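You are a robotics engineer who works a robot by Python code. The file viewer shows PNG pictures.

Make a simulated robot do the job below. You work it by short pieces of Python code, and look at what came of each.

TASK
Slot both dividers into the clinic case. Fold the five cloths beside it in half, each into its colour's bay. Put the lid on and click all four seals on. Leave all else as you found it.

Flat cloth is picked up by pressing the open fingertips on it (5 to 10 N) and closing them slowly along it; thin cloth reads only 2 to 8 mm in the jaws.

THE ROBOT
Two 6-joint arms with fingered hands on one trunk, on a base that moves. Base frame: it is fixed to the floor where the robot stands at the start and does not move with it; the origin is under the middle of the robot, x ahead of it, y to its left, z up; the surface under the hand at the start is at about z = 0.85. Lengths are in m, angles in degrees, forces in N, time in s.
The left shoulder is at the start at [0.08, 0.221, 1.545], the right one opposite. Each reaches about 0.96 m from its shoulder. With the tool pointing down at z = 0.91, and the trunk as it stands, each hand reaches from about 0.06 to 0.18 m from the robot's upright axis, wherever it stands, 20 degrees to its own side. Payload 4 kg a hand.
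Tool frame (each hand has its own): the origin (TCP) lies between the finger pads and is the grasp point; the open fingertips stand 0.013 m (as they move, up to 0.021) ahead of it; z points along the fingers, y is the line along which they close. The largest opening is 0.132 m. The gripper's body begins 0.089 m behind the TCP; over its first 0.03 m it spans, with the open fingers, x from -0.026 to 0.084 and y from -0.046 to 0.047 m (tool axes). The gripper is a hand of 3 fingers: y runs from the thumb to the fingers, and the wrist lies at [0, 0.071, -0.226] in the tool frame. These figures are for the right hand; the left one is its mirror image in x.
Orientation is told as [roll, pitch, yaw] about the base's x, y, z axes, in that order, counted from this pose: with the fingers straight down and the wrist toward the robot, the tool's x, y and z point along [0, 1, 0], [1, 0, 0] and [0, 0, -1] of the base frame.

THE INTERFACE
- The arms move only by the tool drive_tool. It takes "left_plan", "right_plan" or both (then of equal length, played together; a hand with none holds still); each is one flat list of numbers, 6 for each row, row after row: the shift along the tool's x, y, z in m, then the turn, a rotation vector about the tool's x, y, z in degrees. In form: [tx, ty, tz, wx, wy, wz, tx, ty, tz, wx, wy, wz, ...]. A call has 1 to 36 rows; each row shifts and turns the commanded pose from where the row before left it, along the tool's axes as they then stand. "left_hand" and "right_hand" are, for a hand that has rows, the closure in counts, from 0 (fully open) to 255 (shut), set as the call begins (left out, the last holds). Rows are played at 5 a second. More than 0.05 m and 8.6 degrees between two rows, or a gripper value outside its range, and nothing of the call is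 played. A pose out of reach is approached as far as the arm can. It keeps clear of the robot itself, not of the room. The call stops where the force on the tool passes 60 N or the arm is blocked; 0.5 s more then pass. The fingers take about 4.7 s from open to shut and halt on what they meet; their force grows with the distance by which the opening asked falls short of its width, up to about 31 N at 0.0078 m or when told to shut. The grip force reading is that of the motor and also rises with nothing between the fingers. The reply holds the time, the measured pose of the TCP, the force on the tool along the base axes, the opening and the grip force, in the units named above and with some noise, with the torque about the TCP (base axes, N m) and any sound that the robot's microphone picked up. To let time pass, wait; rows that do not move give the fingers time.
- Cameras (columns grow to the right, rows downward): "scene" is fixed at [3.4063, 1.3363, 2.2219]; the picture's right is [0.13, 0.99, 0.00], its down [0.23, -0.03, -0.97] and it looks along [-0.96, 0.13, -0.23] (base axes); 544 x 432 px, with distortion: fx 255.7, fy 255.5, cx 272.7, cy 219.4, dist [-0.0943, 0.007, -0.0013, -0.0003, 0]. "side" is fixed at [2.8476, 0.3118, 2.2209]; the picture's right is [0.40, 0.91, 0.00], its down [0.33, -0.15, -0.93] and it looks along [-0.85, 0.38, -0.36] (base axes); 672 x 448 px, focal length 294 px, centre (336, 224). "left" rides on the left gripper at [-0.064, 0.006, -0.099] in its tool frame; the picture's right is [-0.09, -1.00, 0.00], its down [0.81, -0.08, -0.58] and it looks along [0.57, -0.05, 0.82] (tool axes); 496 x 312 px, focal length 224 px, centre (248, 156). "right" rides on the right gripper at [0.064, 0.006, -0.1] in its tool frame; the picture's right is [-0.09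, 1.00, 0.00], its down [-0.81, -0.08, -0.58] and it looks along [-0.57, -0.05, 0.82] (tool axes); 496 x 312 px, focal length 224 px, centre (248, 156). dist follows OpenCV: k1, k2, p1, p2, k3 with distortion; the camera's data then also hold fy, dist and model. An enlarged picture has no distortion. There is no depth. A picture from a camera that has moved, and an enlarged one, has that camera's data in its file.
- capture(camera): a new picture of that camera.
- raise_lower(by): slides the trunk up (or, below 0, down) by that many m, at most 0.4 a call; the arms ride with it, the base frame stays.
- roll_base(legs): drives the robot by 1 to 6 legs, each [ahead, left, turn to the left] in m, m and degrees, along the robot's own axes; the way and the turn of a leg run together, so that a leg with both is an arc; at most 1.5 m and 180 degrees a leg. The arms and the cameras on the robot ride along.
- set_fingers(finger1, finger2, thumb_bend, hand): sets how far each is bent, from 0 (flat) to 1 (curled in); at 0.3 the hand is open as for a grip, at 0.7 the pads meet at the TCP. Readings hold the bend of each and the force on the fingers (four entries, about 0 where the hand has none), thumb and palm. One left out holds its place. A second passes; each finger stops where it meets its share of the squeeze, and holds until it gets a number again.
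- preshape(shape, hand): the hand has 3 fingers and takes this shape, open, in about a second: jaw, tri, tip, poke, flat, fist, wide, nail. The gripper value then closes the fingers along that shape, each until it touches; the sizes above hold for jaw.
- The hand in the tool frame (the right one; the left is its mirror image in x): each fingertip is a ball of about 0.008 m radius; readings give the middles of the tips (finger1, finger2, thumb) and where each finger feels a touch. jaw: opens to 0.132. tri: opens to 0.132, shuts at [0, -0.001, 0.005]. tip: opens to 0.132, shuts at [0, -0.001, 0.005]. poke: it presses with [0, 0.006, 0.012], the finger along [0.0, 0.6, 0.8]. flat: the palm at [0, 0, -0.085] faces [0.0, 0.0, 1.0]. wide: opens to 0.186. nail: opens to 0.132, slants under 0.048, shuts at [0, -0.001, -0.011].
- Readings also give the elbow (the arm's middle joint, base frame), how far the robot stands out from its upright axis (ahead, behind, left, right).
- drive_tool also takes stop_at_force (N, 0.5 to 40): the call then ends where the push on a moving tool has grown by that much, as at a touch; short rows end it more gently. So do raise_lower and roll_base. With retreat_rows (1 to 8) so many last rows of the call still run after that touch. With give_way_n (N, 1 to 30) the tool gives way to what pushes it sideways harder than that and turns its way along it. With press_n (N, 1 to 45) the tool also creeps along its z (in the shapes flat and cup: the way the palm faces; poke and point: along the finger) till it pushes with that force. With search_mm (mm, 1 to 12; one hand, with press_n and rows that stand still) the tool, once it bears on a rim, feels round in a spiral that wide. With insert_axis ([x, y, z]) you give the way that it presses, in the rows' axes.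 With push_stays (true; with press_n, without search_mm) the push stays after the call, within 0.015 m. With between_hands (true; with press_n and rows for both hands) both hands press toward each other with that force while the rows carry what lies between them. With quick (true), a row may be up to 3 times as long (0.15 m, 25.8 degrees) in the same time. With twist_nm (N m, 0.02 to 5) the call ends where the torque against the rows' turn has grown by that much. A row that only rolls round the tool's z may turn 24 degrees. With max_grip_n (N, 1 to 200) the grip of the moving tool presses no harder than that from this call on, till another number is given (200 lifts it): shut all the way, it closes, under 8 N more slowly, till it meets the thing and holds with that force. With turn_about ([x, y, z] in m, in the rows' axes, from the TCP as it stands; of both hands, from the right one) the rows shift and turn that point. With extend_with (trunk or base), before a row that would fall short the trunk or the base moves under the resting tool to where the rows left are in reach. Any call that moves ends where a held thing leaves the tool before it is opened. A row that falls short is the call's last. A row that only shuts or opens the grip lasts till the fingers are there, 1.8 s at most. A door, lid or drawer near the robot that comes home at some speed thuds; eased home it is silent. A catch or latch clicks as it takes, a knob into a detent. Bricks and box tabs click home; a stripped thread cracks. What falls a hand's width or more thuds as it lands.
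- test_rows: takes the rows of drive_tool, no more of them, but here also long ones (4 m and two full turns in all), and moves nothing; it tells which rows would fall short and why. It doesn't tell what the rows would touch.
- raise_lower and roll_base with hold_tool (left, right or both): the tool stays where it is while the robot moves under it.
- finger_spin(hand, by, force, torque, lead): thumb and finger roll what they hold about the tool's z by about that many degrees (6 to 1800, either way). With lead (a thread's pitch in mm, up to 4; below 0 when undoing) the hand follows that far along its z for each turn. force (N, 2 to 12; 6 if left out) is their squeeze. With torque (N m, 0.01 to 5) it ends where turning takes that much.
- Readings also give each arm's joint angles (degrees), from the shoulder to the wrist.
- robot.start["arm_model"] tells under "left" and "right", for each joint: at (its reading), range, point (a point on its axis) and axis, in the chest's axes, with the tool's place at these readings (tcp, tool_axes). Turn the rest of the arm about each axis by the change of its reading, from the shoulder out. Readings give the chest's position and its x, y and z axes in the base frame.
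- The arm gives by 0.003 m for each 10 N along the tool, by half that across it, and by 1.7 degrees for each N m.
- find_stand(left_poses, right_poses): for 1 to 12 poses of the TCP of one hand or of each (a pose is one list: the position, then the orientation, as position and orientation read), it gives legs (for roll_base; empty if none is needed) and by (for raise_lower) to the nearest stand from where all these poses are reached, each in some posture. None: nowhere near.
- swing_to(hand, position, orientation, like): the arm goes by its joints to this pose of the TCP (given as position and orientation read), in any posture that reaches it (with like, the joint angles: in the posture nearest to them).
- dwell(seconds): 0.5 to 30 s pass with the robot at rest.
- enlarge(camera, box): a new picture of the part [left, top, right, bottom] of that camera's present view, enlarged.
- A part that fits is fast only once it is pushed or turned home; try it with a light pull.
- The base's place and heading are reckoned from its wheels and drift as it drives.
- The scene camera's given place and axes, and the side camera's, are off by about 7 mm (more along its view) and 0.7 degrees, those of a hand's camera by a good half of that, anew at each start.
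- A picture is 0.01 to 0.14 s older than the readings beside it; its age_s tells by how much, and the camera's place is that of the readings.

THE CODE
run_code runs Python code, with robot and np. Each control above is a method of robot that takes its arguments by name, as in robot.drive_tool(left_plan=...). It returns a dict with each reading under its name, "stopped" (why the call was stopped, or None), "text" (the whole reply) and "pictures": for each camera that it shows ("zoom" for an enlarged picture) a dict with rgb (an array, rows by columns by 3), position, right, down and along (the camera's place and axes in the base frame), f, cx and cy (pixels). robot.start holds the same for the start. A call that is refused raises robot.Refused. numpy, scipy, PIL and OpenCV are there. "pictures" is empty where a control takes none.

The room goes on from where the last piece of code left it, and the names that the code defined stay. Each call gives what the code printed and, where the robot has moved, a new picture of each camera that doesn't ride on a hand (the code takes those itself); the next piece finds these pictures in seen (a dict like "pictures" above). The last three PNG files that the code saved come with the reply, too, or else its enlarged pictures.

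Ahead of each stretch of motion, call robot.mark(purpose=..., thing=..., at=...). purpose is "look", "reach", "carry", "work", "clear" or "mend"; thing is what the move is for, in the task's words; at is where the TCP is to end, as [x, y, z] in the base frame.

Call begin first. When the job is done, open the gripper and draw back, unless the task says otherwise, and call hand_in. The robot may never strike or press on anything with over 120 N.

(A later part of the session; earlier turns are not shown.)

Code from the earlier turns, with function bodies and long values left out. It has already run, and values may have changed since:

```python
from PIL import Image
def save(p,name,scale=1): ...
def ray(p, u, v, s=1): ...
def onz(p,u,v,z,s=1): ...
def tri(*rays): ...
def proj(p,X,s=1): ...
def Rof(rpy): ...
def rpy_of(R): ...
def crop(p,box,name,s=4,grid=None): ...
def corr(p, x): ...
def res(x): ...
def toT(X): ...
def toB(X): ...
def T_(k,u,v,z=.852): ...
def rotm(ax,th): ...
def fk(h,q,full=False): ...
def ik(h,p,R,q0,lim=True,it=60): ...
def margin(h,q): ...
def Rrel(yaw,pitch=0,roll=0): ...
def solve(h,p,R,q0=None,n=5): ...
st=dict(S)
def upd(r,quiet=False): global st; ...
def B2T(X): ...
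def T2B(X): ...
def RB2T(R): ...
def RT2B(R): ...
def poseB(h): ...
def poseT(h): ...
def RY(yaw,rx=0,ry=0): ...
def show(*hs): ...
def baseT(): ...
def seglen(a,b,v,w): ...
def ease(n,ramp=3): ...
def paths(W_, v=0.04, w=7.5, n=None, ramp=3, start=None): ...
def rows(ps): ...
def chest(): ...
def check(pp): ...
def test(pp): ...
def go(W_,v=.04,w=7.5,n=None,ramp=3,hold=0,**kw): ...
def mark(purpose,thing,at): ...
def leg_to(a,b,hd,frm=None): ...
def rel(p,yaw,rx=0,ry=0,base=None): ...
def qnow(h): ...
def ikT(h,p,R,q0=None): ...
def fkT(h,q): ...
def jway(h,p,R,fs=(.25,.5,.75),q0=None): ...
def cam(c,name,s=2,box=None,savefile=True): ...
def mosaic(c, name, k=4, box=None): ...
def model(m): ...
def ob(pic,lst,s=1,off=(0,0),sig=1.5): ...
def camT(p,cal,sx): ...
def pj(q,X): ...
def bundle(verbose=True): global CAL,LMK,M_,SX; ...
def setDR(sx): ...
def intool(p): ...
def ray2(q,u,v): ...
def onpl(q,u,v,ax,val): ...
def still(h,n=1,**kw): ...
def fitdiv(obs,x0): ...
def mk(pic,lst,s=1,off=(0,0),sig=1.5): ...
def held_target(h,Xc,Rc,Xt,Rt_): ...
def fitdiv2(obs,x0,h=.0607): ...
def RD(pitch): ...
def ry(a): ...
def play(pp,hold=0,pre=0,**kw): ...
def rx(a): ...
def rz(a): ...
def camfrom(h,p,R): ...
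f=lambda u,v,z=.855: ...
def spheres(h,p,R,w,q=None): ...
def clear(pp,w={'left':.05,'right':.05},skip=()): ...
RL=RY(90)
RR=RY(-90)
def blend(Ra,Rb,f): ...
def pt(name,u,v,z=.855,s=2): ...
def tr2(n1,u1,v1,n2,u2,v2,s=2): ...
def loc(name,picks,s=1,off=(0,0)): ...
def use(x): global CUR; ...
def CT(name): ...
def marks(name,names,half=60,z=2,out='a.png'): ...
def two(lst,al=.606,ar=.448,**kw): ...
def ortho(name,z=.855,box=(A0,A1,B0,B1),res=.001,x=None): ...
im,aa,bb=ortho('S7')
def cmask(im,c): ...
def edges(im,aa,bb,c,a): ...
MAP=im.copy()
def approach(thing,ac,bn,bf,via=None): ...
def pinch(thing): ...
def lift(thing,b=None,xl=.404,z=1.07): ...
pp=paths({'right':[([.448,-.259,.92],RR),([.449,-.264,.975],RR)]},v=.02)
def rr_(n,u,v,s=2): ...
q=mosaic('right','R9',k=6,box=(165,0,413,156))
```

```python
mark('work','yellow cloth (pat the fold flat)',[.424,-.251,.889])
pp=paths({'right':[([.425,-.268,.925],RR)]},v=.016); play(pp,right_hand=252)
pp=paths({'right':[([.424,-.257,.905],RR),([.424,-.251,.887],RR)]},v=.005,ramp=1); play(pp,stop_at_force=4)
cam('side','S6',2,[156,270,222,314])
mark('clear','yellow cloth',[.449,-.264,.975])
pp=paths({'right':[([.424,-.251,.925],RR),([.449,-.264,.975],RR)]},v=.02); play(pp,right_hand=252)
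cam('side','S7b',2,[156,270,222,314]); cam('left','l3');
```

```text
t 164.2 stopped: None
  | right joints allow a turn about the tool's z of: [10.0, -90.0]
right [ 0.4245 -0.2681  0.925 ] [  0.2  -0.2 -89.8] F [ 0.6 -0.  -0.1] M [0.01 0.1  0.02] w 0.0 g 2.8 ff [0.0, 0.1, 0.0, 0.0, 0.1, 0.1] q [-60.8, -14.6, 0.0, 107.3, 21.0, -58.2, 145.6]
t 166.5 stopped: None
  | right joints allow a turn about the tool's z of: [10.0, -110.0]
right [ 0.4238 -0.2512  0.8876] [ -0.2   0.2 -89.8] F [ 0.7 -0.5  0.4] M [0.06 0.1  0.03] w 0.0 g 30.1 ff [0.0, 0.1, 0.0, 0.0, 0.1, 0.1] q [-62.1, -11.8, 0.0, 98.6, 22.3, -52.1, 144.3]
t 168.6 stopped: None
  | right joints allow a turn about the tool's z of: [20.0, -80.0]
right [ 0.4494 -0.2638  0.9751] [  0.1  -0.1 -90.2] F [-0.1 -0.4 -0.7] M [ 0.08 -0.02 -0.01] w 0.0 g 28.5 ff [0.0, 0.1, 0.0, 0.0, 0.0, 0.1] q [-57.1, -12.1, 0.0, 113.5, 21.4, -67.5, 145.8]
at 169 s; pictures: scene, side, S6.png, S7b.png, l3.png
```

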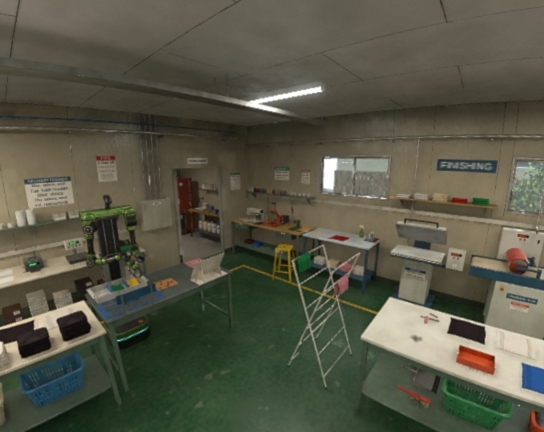

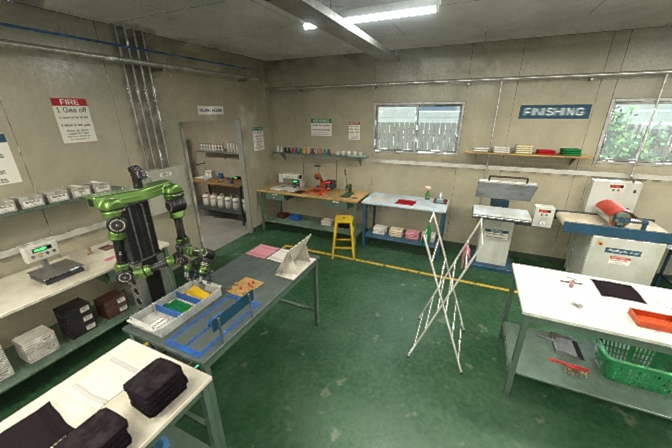

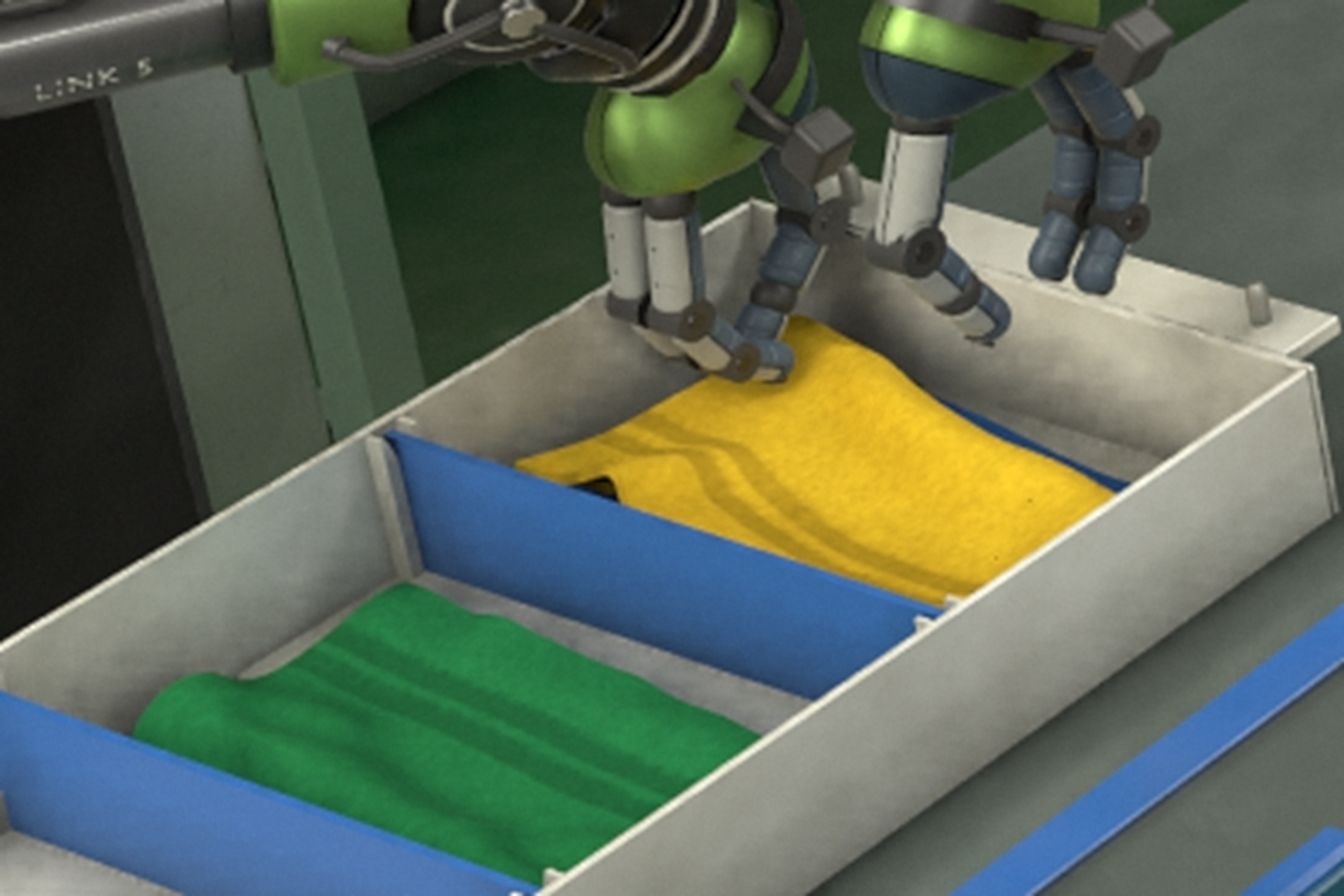

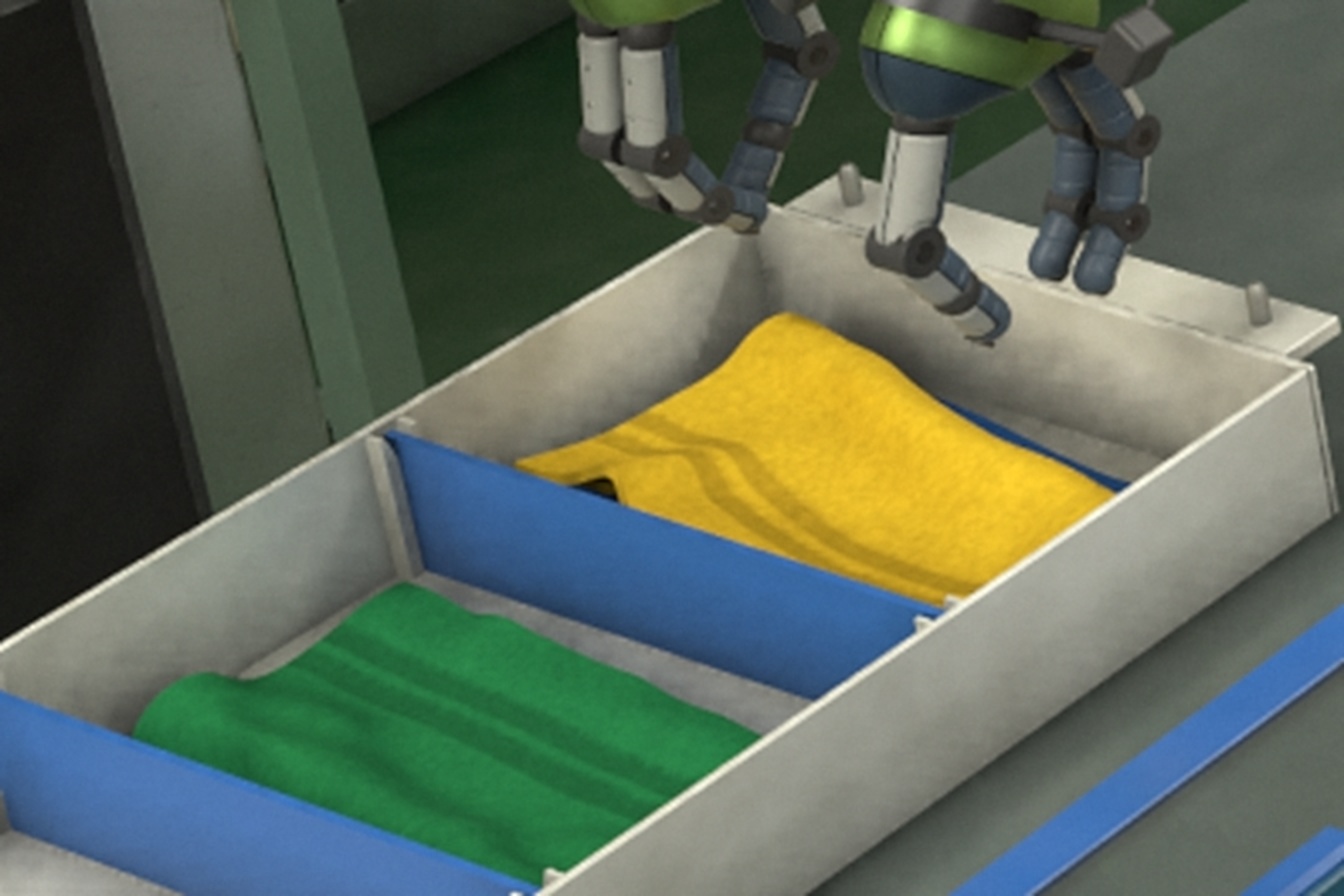

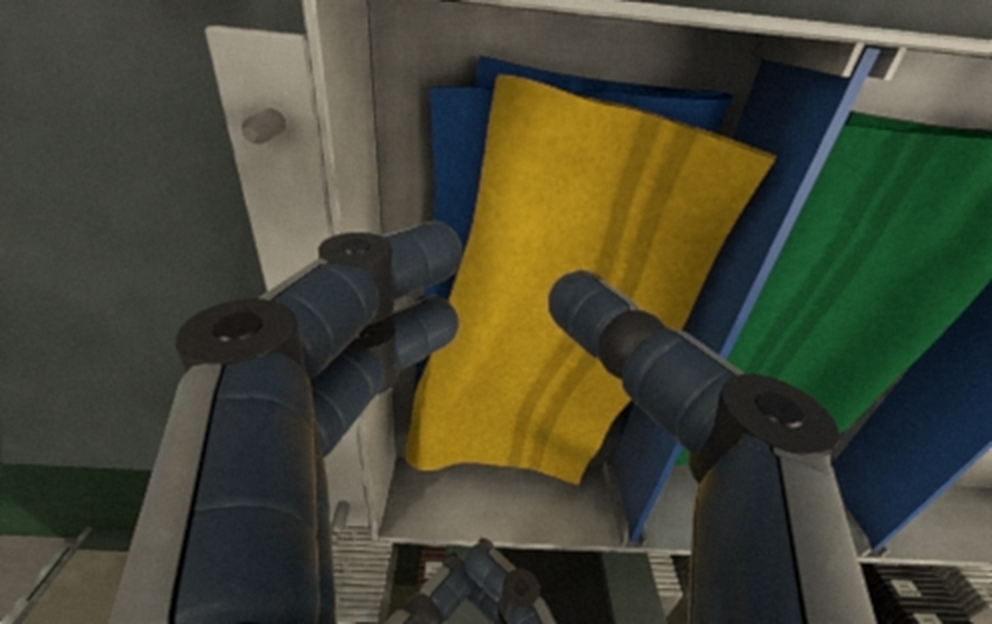

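```python
def relcheck(pl,pr,Rl=RL,Rr=RR,H=1.545):
    Q={}; Sp={}
    for h,p,R in(('left',pl,Rl),('right',pr,Rr)):
        q,e=solve(h,np.array(p)-[0,0,H],R,qnow(h)); pts=fk(h,q,True)[2]+[0,0,H]
        s=list(spheres(h,np.array(p),R,.05))
        for a,b in((pts[1],pts[2]),(pts[2],pts[4])):
            for f in(.2,.4,.6,.8,1): s.append(np.r_[a+(b-a)*f,.052])
        Sp[h]=np.array(s); Q[h]=(q.round(),round(margin(h,q)),round(e,4))
    D=np.linalg.norm(Sp['left'][:,None,:3]-Sp['right'][None,:,:3],axis=2)-Sp['left'][:,None,3]-Sp['right'][None,:,3]
    D[:10,:10]=1
    print(pl,pr,Q,'gap %.3f'%D.min())
for ab,bb_,ac in[(.15,.33,.483),(.1,.33,.483),(.27,.33,.753)]:
    for z in(.865,.99): relcheck([ac+.079-ab,.57-bb_,z],[ac-.079-ab,.577-bb_,z])
```

```text
[0.4119999999999999, 0.23999999999999994, 0.865] [0.254, 0.24699999999999994, 0.865] {'left': (array([ 15.,  -4.,  87.,  38., -94.,  74.]), 21, np.float64(0.0)), 'right': (array([-66.,  10.,  70.,  22., -45., 145.]), 27, np.float64(0.0))} gap -0.008
[0.4119999999999999, 0.23999999999999994, 0.99] [0.254, 0.24699999999999994, 0.99] {'left': (array([  15.,   -5.,  109.,   41., -110.,   88.]), 5, np.float64(0.0)), 'right': (array([-66.,   9.,  94.,  17., -66., 154.]), 18, np.float64(0.0))} gap -0.023
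[0.46199999999999997, 0.23999999999999994, 0.865] [0.30399999999999994, 0.24699999999999994, 0.865] {'left': (array([ 13.,   4.,  78.,  39., -92.,  75.]), 23, np.float64(0.0)), 'right': (array([-60.,  14.,  65.,  26., -46., 137.]), 35, np.float64(0.0001))} gap -0.001
[0.46199999999999997, 0.23999999999999994, 0.99] [0.30399999999999994, 0.24699999999999994, 0.99] {'left': (array([  13.,    3.,  101.,   41., -109.,   89.]), 6, np.float64(0.0)), 'right': (array([-60.,  12.,  89.,  21., -66., 148.]), 24, np.float64(0.0))} gap -0.017
[0.5619999999999999, 0.23999999999999994, 0.865] [0.404, 0.24699999999999994, 0.865] {'left': (array([ 10.,  21.,  54.,  39., -86.,  73.]), 29, np.float64(0.0002)), 'right': (array([-50.,  26.,  47.,  35., -46., 122.]), 45, np.float64(0.0))} gap 0.015
[0.5619999999999999, 0.23999999999999994, 0.99] [0.404, 0.24699999999999994, 0.99] {'left': (array([  10.,   18.,   81.,   41., -103.,   88.]), 12, np.float64(0.0)), 'right': (array([-50.,  21.,  76.,  27., -67., 137.]), 35, np.float64(0.0))} gap -0.003
at 169 s; pictures: none, as the robot has not moved
```

```python
mark('reach','pink cloth',[.404,.577,.97])
upd(robot.roll_base(legs=[leg_to(.03,.51,0)])); print(baseT()); show()
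cam('left','l3'); im2,_,_=ortho('l3'); Image.fromarray(np.hstack([im2,(im2*.5+MAP*.5).astype('u1')])).save('b.png')
print([edges(im2,aa,bb,'pink',a) for a in(.375,.405,.44)],[edges(MAP,aa,bb,'pink',a) for a in(.375,.405,.44)])
```

```text
t 174.5 stopped: None
[0.025  0.5147 0.4663]
left [0.4288 0.6195 0.9751] [ 0.2 -0.1 90. ] F [1.4 1.3 1. ] M [-0.21  0.22 -0.05] w 0.0232 g 0.0 ff [0.0, 0.0, 0.0, 0.0, 0.1, 0.0] q [-8.9, -8.0, 0.0, 109.8, 39.5, -93.9, 104.0]
right [0.2712 0.6207 0.9749] [  0.1  -0.1 -90.4] F [ 0.4 -0.6 -0.2] M [0.1  0.07 0.01] w 0.0005 g 3.0 ff [0.0, 0.1, 0.1, 0.1, 0.1, 0.0] q [-57.1, -12.1, 0.0, 113.5, 21.4, -67.5, 145.8]
[(np.float64(0.6379999999999999), np.float64(0.44999999999999973)), (np.float64(0.697), np.float64(0.44999999999999973)), (np.float64(0.697), np.float64(0.44699999999999973))] [(np.float64(0.705), np.float64(0.45299999999999974)), (np.float64(0.703), np.float64(0.44999999999999973)), (np.float64(0.704), np.float64(0.44599999999999973))]
at 174 s; pictures: scene, side, l3.png, b.png
```

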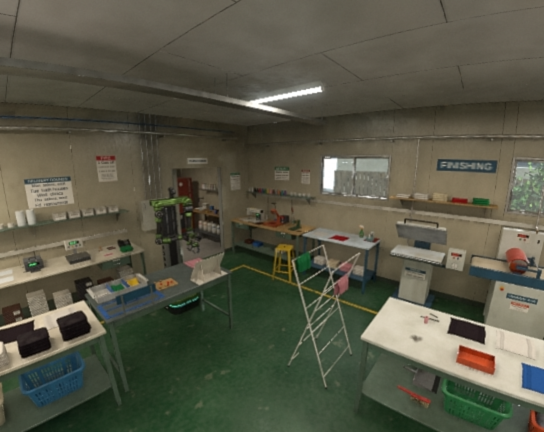

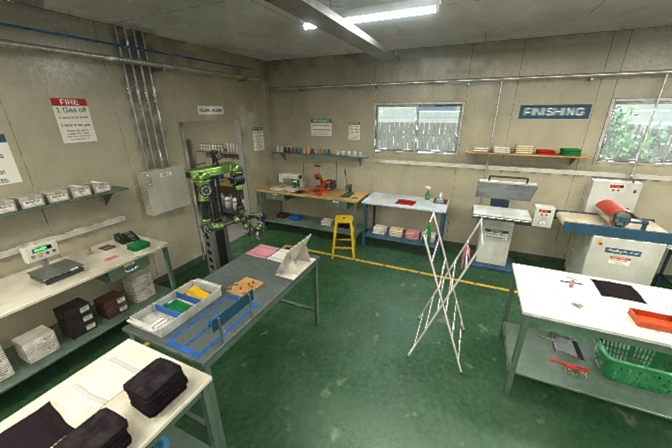

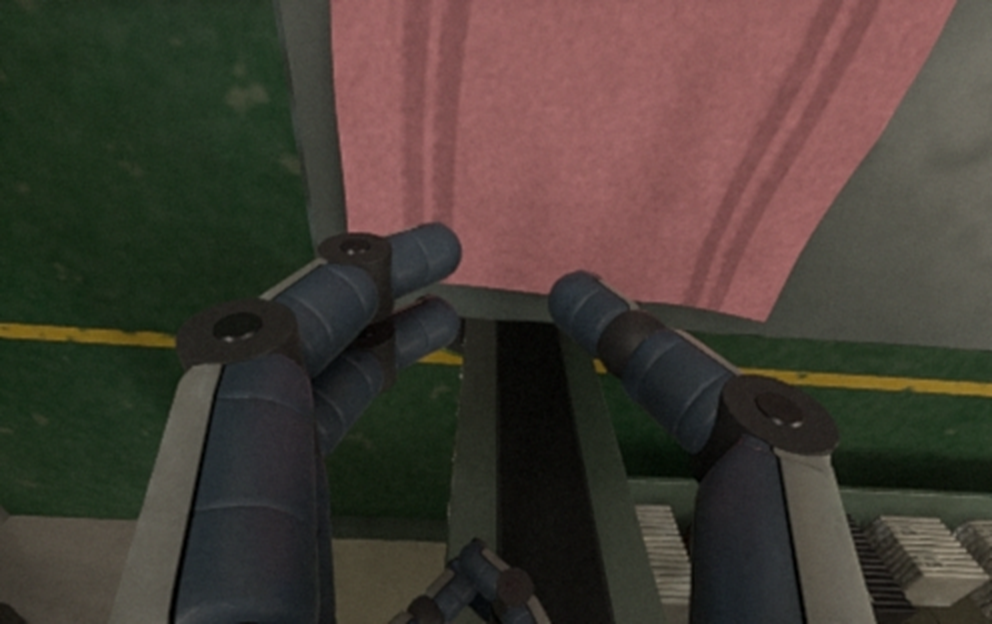

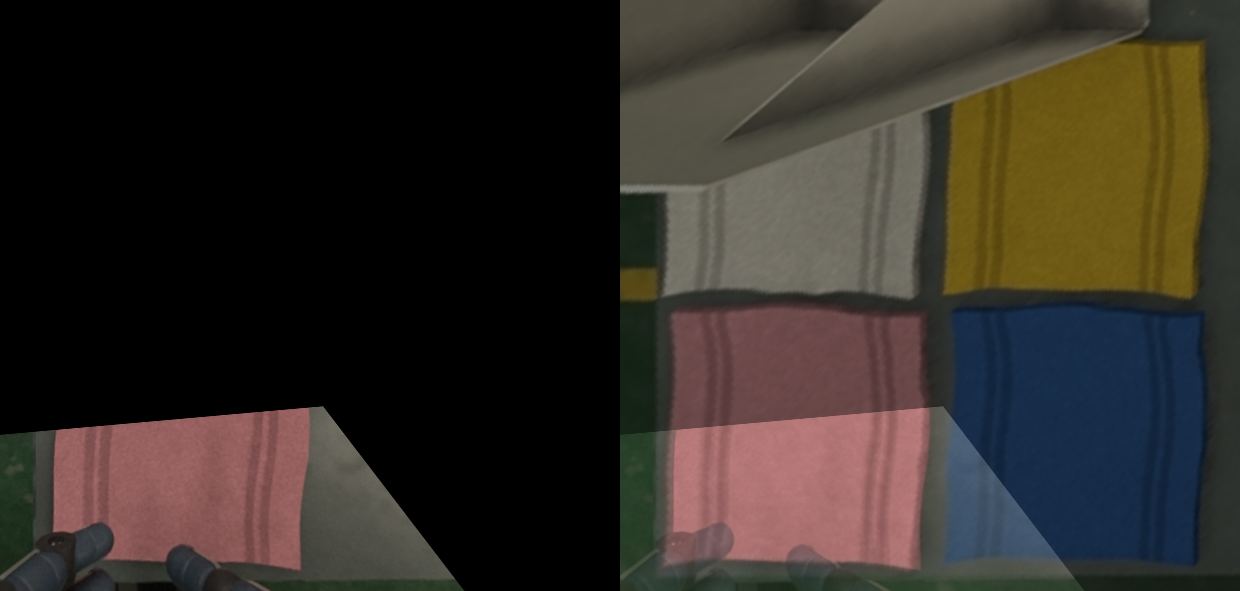

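```python
RLp=rx(.4)@RL
pp=approach('pink cloth',.481,.5735-.003,.567-.003)
play(pp,left_hand=147,right_hand=147); print(st['left_width'],st['right_width'])
def pinch(thing):
    mark('work',thing+' (pinch its middle)',poseT('right')[0]-[0,0,.005])
    still(['left','right'],9,press_n=8.5)
    still(['left','right'],10,press_n=8.5,left_hand=255,right_hand=255)
pinch('pink cloth'); print(st['left_fingertips'],st['right_fingertips'])
cam('left','l4'); cam('right','r4');
```

```text
left 11 rows; min margin 21.3 at 0 max err 0.0002 max dq 5 end q [-13.  16.  63.  40. -74.  93.]
right 11 rows; min margin 28.2 at 0 max err 0.0002 max dq 4 end q [-34.  -2.  86.  36. -64. 115.]
{'arms': (0.026, 11)}
t 177.2 stopped: None
  | left joints allow a turn about the tool's z of: [170.0, -60.0]
  | right joints allow a turn about the tool's z of: [40.0, -80.0]
left [0.5604 0.5638 0.8705] [ 0.1 -0.5 90. ] F [1.2 1.1 1.7] M [-0.15  0.2  -0.04] w 0.0545 g 0.0 ff [0.1, 0.0, 0.1, 0.0, 0.0, 0.0] q [-13.5, 15.5, 0.0, 64.6, 40.1, -74.2, 93.7]
right [0.4019 0.5704 0.8709] [ -0.1  -0.4 -89.8] F [ 0.5 -0.3  0.2] M [0.03 0.07 0.03] w 0.056 g 0.0 ff [0.0, 0.0, 0.0, 0.0, 0.0, 0.1] q [-34.6, -2.6, 0.0, 87.0, 35.5, -64.0, 114.7]
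0.0545 0.056
t 179.2 stopped: None
  | left joints allow a turn about the tool's z of: [170.0, -60.0]
  | right joints allow a turn about the tool's z of: [40.0, -80.0]
left [0.5599 0.5638 0.8662] [ 0.1 -0.5 90. ] F [-0.5  1.7  7.8] M [-0.12  0.18 -0.02] w 0.056 g 0.0 ff [0.0, 0.0, 0.1, 0.0, 0.0, 0.0] q [-13.4, 15.9, 0.0, 63.1, 40.4, -73.3, 92.9]
right [0.4017 0.5706 0.8665] [  0.   -0.3 -89.8] F [-1.8 -1.2  8.8] M [0.06 0.12 0.04] w 0.0555 g 0.1 ff [0.1, 0.1, 0.0, 0.1, 0.1, 0.0] q [-34.5, -2.3, 0.0, 85.8, 35.9, -63.3, 114.0]
t 183.8 stopped: None
  | left joints allow a turn about the tool's z of: [170.0, -60.0]
  | right joints allow a turn about the tool's z of: [40.0, -80.0]
left [0.5604 0.5636 0.8645] [ 0.  -0.6 90. ] F [-0.   3.5  9.3] M [-0.2   0.23 -0.05] w 0.0135 g 31.0 ff [0.1, 0.0, 0.1, 0.1, 0.0, 0.0] q [-13.5, 16.0, 0.0, 62.7, 40.3, -73.1, 92.7]
right [0.4026 0.5706 0.8636] [  0.1  -0.5 -89.8] F [ 1.4 -3.4  8.7] M [-0.06  0.11  0.02] w 0.018 g 30.9 ff [0.0, 0.1, 0.0, 0.0, 0.0, 0.0] q [-34.6, -2.1, 0.0, 85.2, 35.8, -62.8, 113.9]
[[-0.0116, 0.0092, 0.0033], [0.0118, 0.0081, 0.0028], [0.0001, -0.0066, -0.0012]] [[0.0117, 0.0121, 0.0032], [-0.0129, 0.0112, 0.002], [0.0, -0.006, -0.0022]]
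at 184 s; pictures: scene, side, l4.png, r4.png
```

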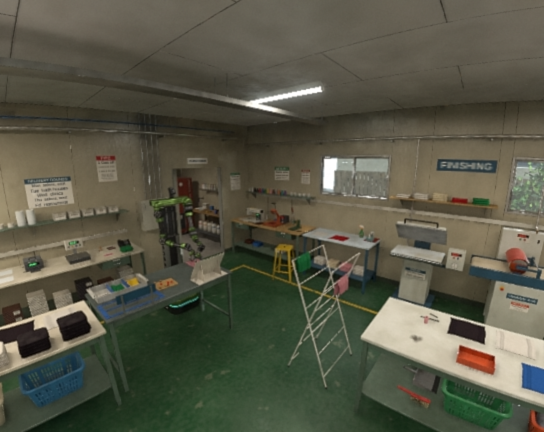

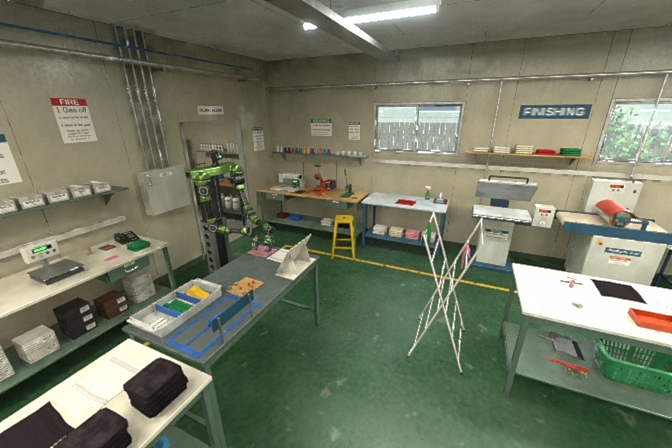

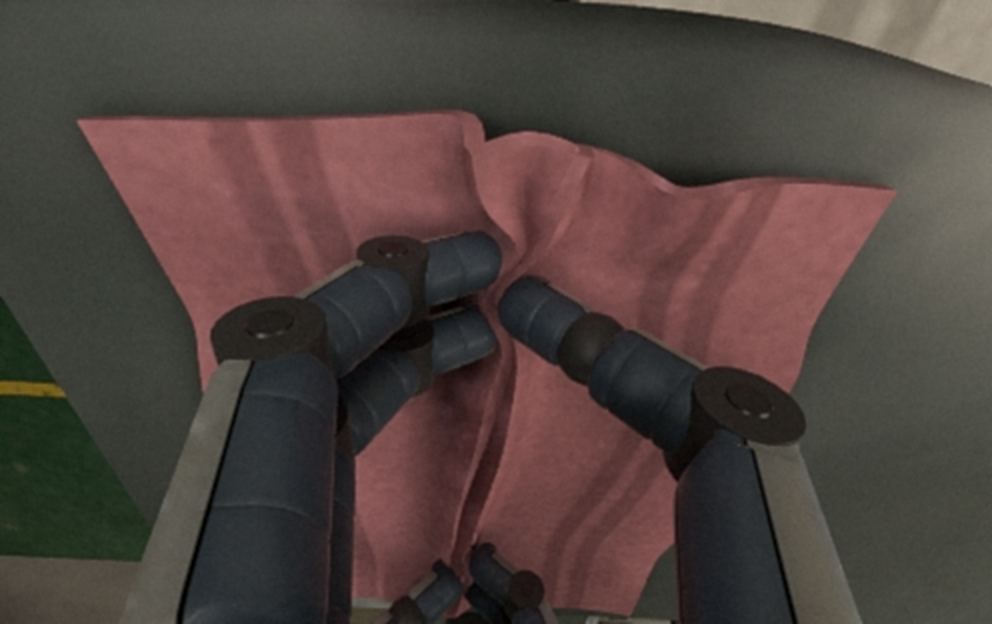

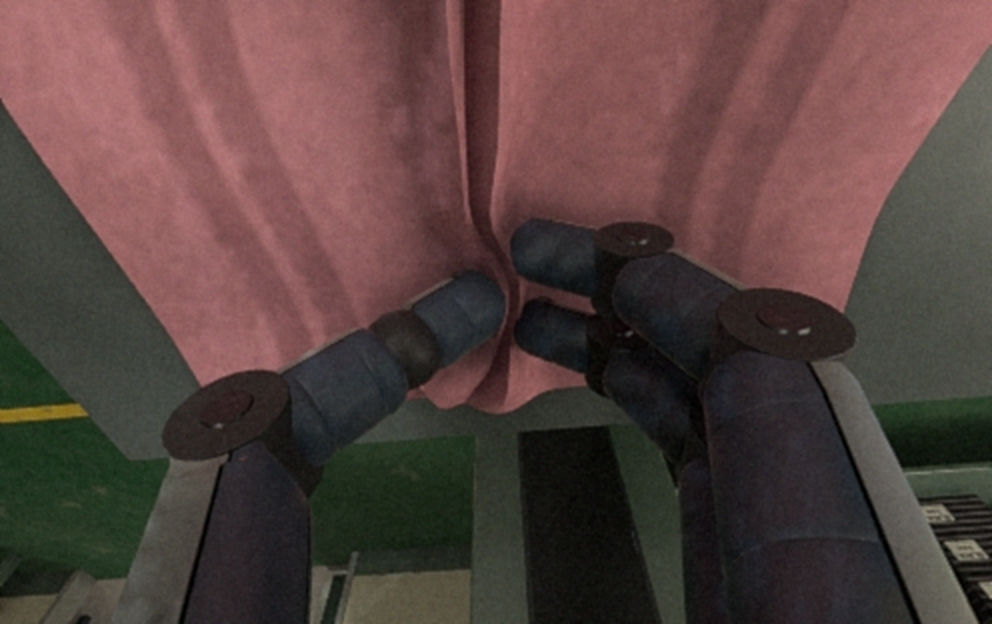

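```python
play(lift('pink cloth',z=1.08))
cam('left','l3'); cam('side','S6',2,[205,215,271,259]);
```

```text
left 24 rows; min margin 16.6 at 19 max err 0.0002 max dq 3 end q [-25.   1. 118.  36. -98. 127.]
right 24 rows; min margin 9.2 at 23 max err 0.0002 max dq 3 end q [-41. -20. 138.  29. -89. 138.]
t 189.1 stopped: None
  | left joints allow a turn about the tool's z of: [30.0, -40.0]
  | right joints allow a turn about the tool's z of: [30.0, -40.0]
left [0.4285 0.5182 1.0769] [-0.1 -0.2 90.3] F [1.  1.4 1.2] M [-0.19  0.27 -0.06] w 0.0132 g 30.9 ff [0.0, 0.0, 0.0, 0.0, 0.0, 0.0] q [-25.3, 0.0, 0.0, 119.0, 35.8, -97.7, 126.8]
right [0.2716 0.5173 1.0772] [  0.   -0.4 -89.8] F [ 1.5  0.  -0.5] M [-0.02  0.1   0.01] w 0.0138 g 31.1 ff [0.1, 0.0, 0.1, 0.0, 0.0, 0.0] q [-42.7, -20.9, 0.0, 138.0, 27.7, -87.9, 139.4]
at 190 s; pictures: scene, side, l3.png, S6.png
```

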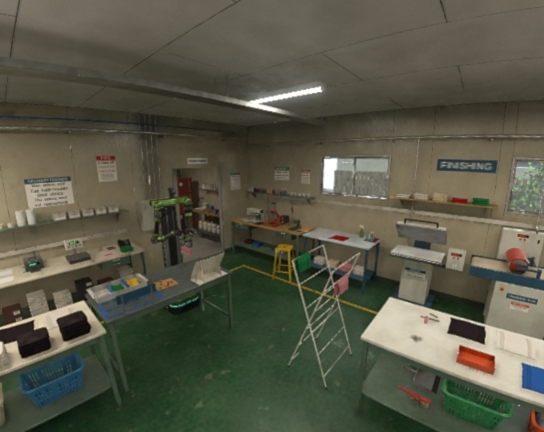

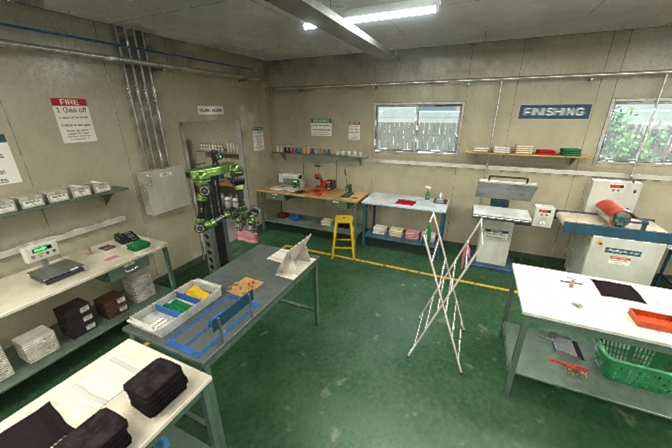

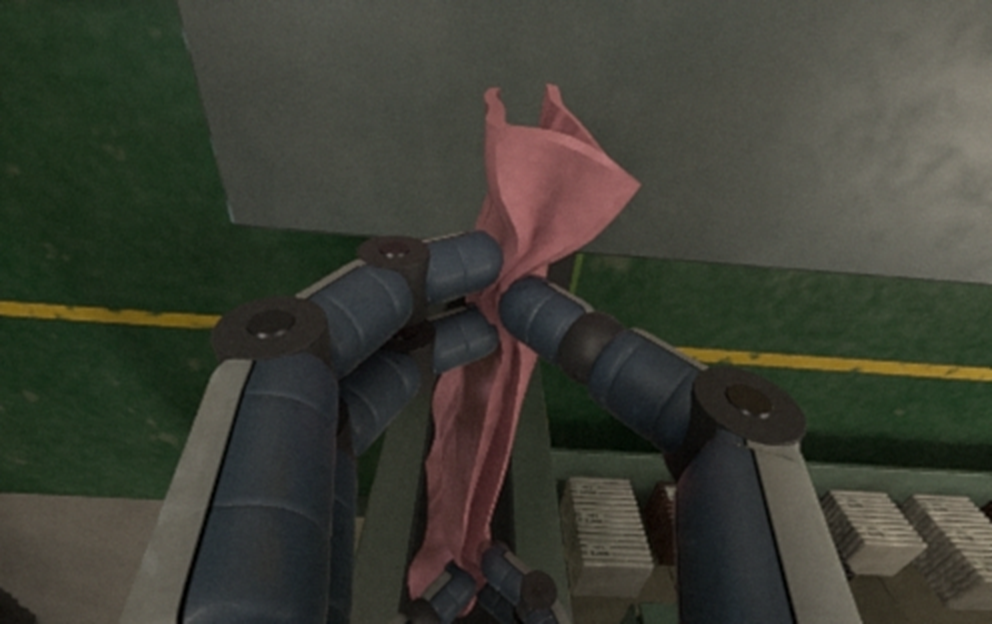

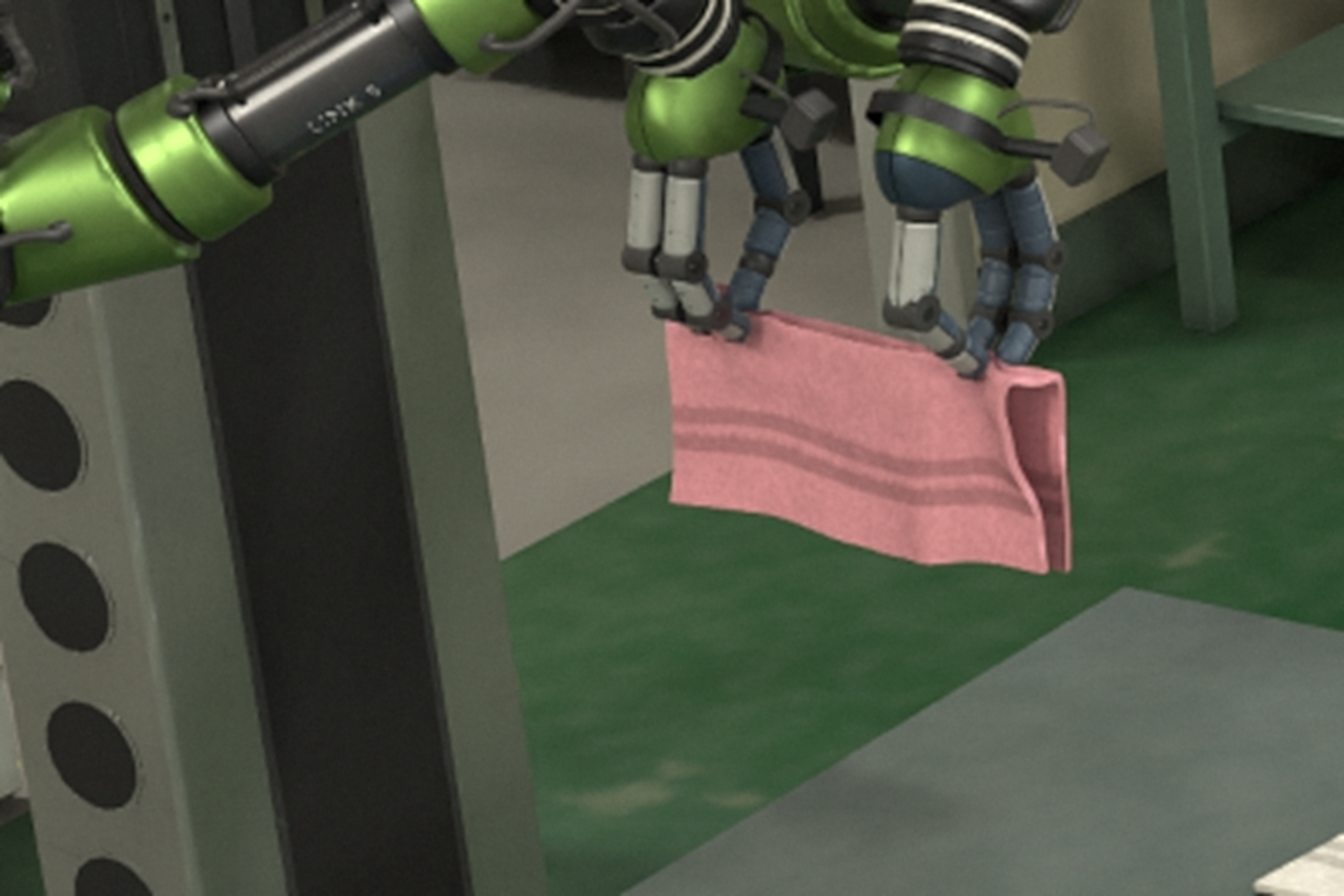

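```python
mark('carry','pink cloth',[.30,-.53,1.08])
upd(robot.roll_base(legs=[leg_to(.04,-.535,0)])); print(baseT()); show()
cam('side','S6',2,[122,262,188,306]); 
q=mosaic('left','L8'); save(q,'a.png',.6)
```

```text
t 195.4 stopped: None
[ 0.0592 -0.5443  1.5663]
left [ 0.4593 -0.5351  1.077 ] [ 0.  -0.3 91.4] F [0.5 1.4 1.2] M [-0.19  0.22 -0.05] w 0.013 g 31.8 ff [0.0, 0.0, 0.0, 0.1, 0.0, 0.1] q [-25.2, 0.0, 0.0, 119.1, 35.8, -97.8, 126.8]
right [ 0.3025 -0.5396  1.0771] [  0.   -0.3 -88.7] F [1.2 0.  0. ] M [-0.04  0.05  0.01] w 0.0123 g 31.3 ff [0.0, 0.0, 0.0, 0.0, 0.1, 0.0] q [-42.7, -20.9, 0.0, 138.0, 27.7, -88.0, 139.4]
at 198 s; pictures: scene, side, S6.png, a.png
```

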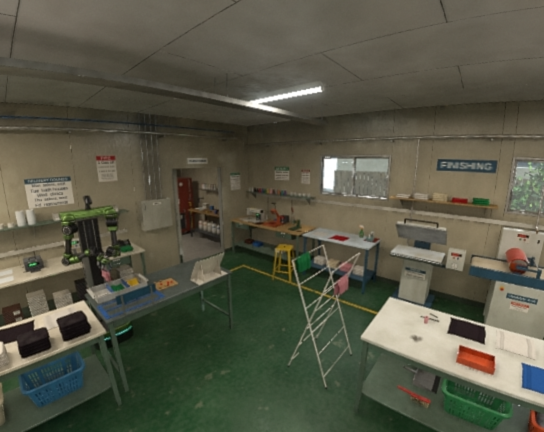

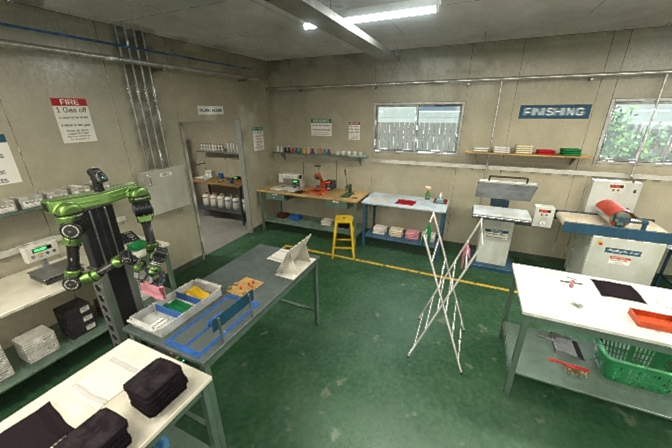

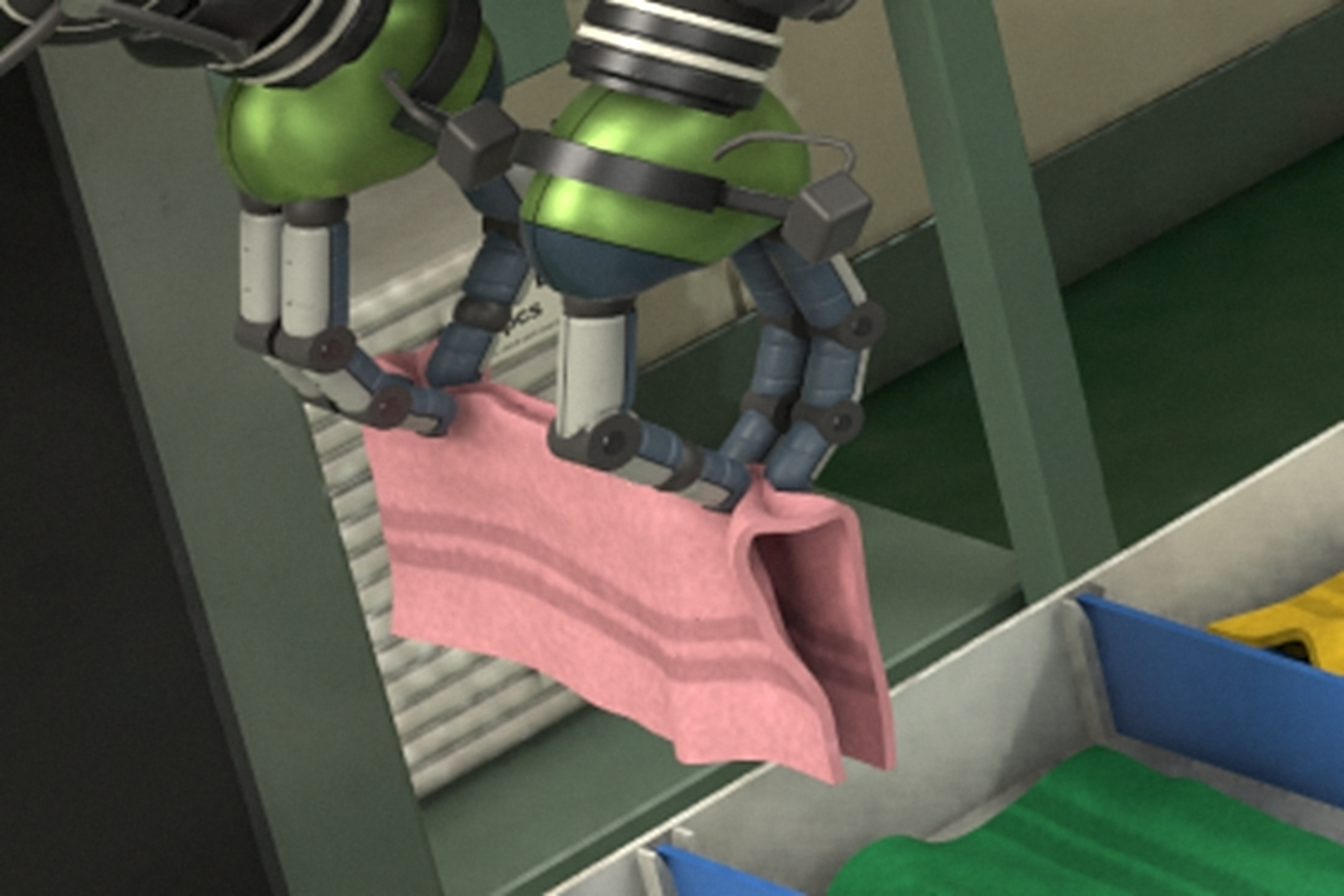

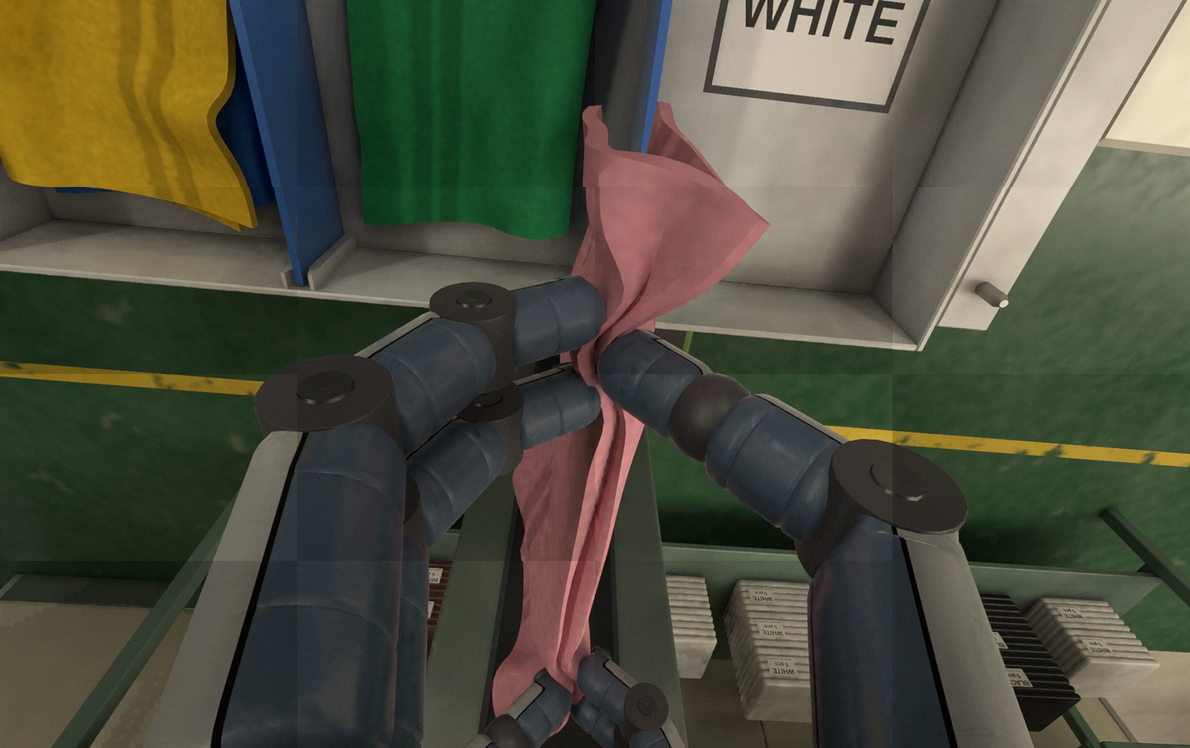

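```python
use(loc('L8',[('pinRN',1003,302),('ctRN',920,351),('slotLN',300,287),('flRN',986,330)],s=.6)); show()
print(tri(ray2(CT('L8'),594/.6,106/.6),rr_('S6',890,769)),tri(ray2(CT('L8'),663/.6,103/.6),rr_('S6',838,782)))
mark('carry','pink cloth',[.449,-.433,.897])
pp=two([(-.580,1.05,0),(-.584,1.005,0),(-.558,.98,0),(-.518,.958,0),(-.478,.933,0),(-.452,.912,0),(-.433,.897,0)],al=.606,ar=.450,v=.014); check(pp); clear(pp,{'left':.01,'right':.01},skip=('case','table'))
```

```text
drift [-0.011   0.007  -0.9308] res [ 0.9  0.6  0.9  0.6 -1.9  0.5  0.  -0.2]
left [ 0.4512 -0.5287  1.077 ] [ 0.  -0.3 91.3] F [0.5 1.4 1.2] M [-0.19  0.22 -0.05] w 0.013 g 31.8 ff [0.0, 0.0, 0.0, 0.1, 0.0, 0.1] q [-25.2, 0.0, 0.0, 119.1, 35.8, -97.8, 126.8]
right [ 0.2943 -0.533   1.0771] [  0.   -0.3 -88.8] F [1.2 0.  0. ] M [-0.04  0.05  0.01] w 0.0123 g 31.3 ff [0.0, 0.0, 0.0, 0.0, 0.1, 0.0] q [-42.7, -20.9, 0.0, 138.0, 27.7, -88.0, 139.4]
(array([ 0.4858, -0.5223,  0.9608]), [0.0025, 0.0025]) (array([ 0.4912, -0.5451,  0.9713]), [0.0017, 0.0017])
left 40 rows; min margin 17.1 at 0 max err 0.0002 max dq 3 end q [ -7.  18.  64.  40. -81.  90.]
right 40 rows; min margin 9.8 at 0 max err 0.0002 max dq 3 end q [-37.   5.  83.  34. -64. 120.]
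{'arms': (0.024, 40)}
at 198 s; pictures: none, as the robot has not moved
```

```python
pp=two([(-.580,1.05,0),(-.584,1.005,0),(-.558,.98,0),(-.518,.958,0),(-.478,.933,0),(-.452,.912,0),(-.433,.897,0)],al=.607,ar=.451,v=.016); print(len(pp['left'])); play(pp)
cam('left','l3'); cam('side','S6',2,[140,278,206,322]); cam('right','r3');
```

```text
36
t 205.3 stopped: None
  | left joints allow a turn about the tool's z of: [150.0, -70.0]
  | right joints allow a turn about the tool's z of: [40.0, -80.0]
left [ 0.6063 -0.4306  0.8972] [ 0.1  0.2 90.3] F [1.1 0.8 1.7] M [-0.11  0.22 -0.05] w 0.013 g 30.7 ff [0.0, 0.1, 0.1, 0.1, 0.0, 0.0] q [-6.9, 17.3, 0.0, 66.6, 40.5, -81.5, 90.3]
right [ 0.4509 -0.4295  0.8967] [  0.2  -0.4 -89.9] F [ 0.8 -0.7  0.2] M [0.05 0.06 0.  ] w 0.0118 g 31.2 ff [0.0, 0.0, 0.0, 0.0, 0.1, 0.1] q [-37.7, 4.1, 0.0, 83.9, 33.1, -64.3, 120.7]
at 205 s; pictures: scene, side, l3.png, S6.png, r3.png
```

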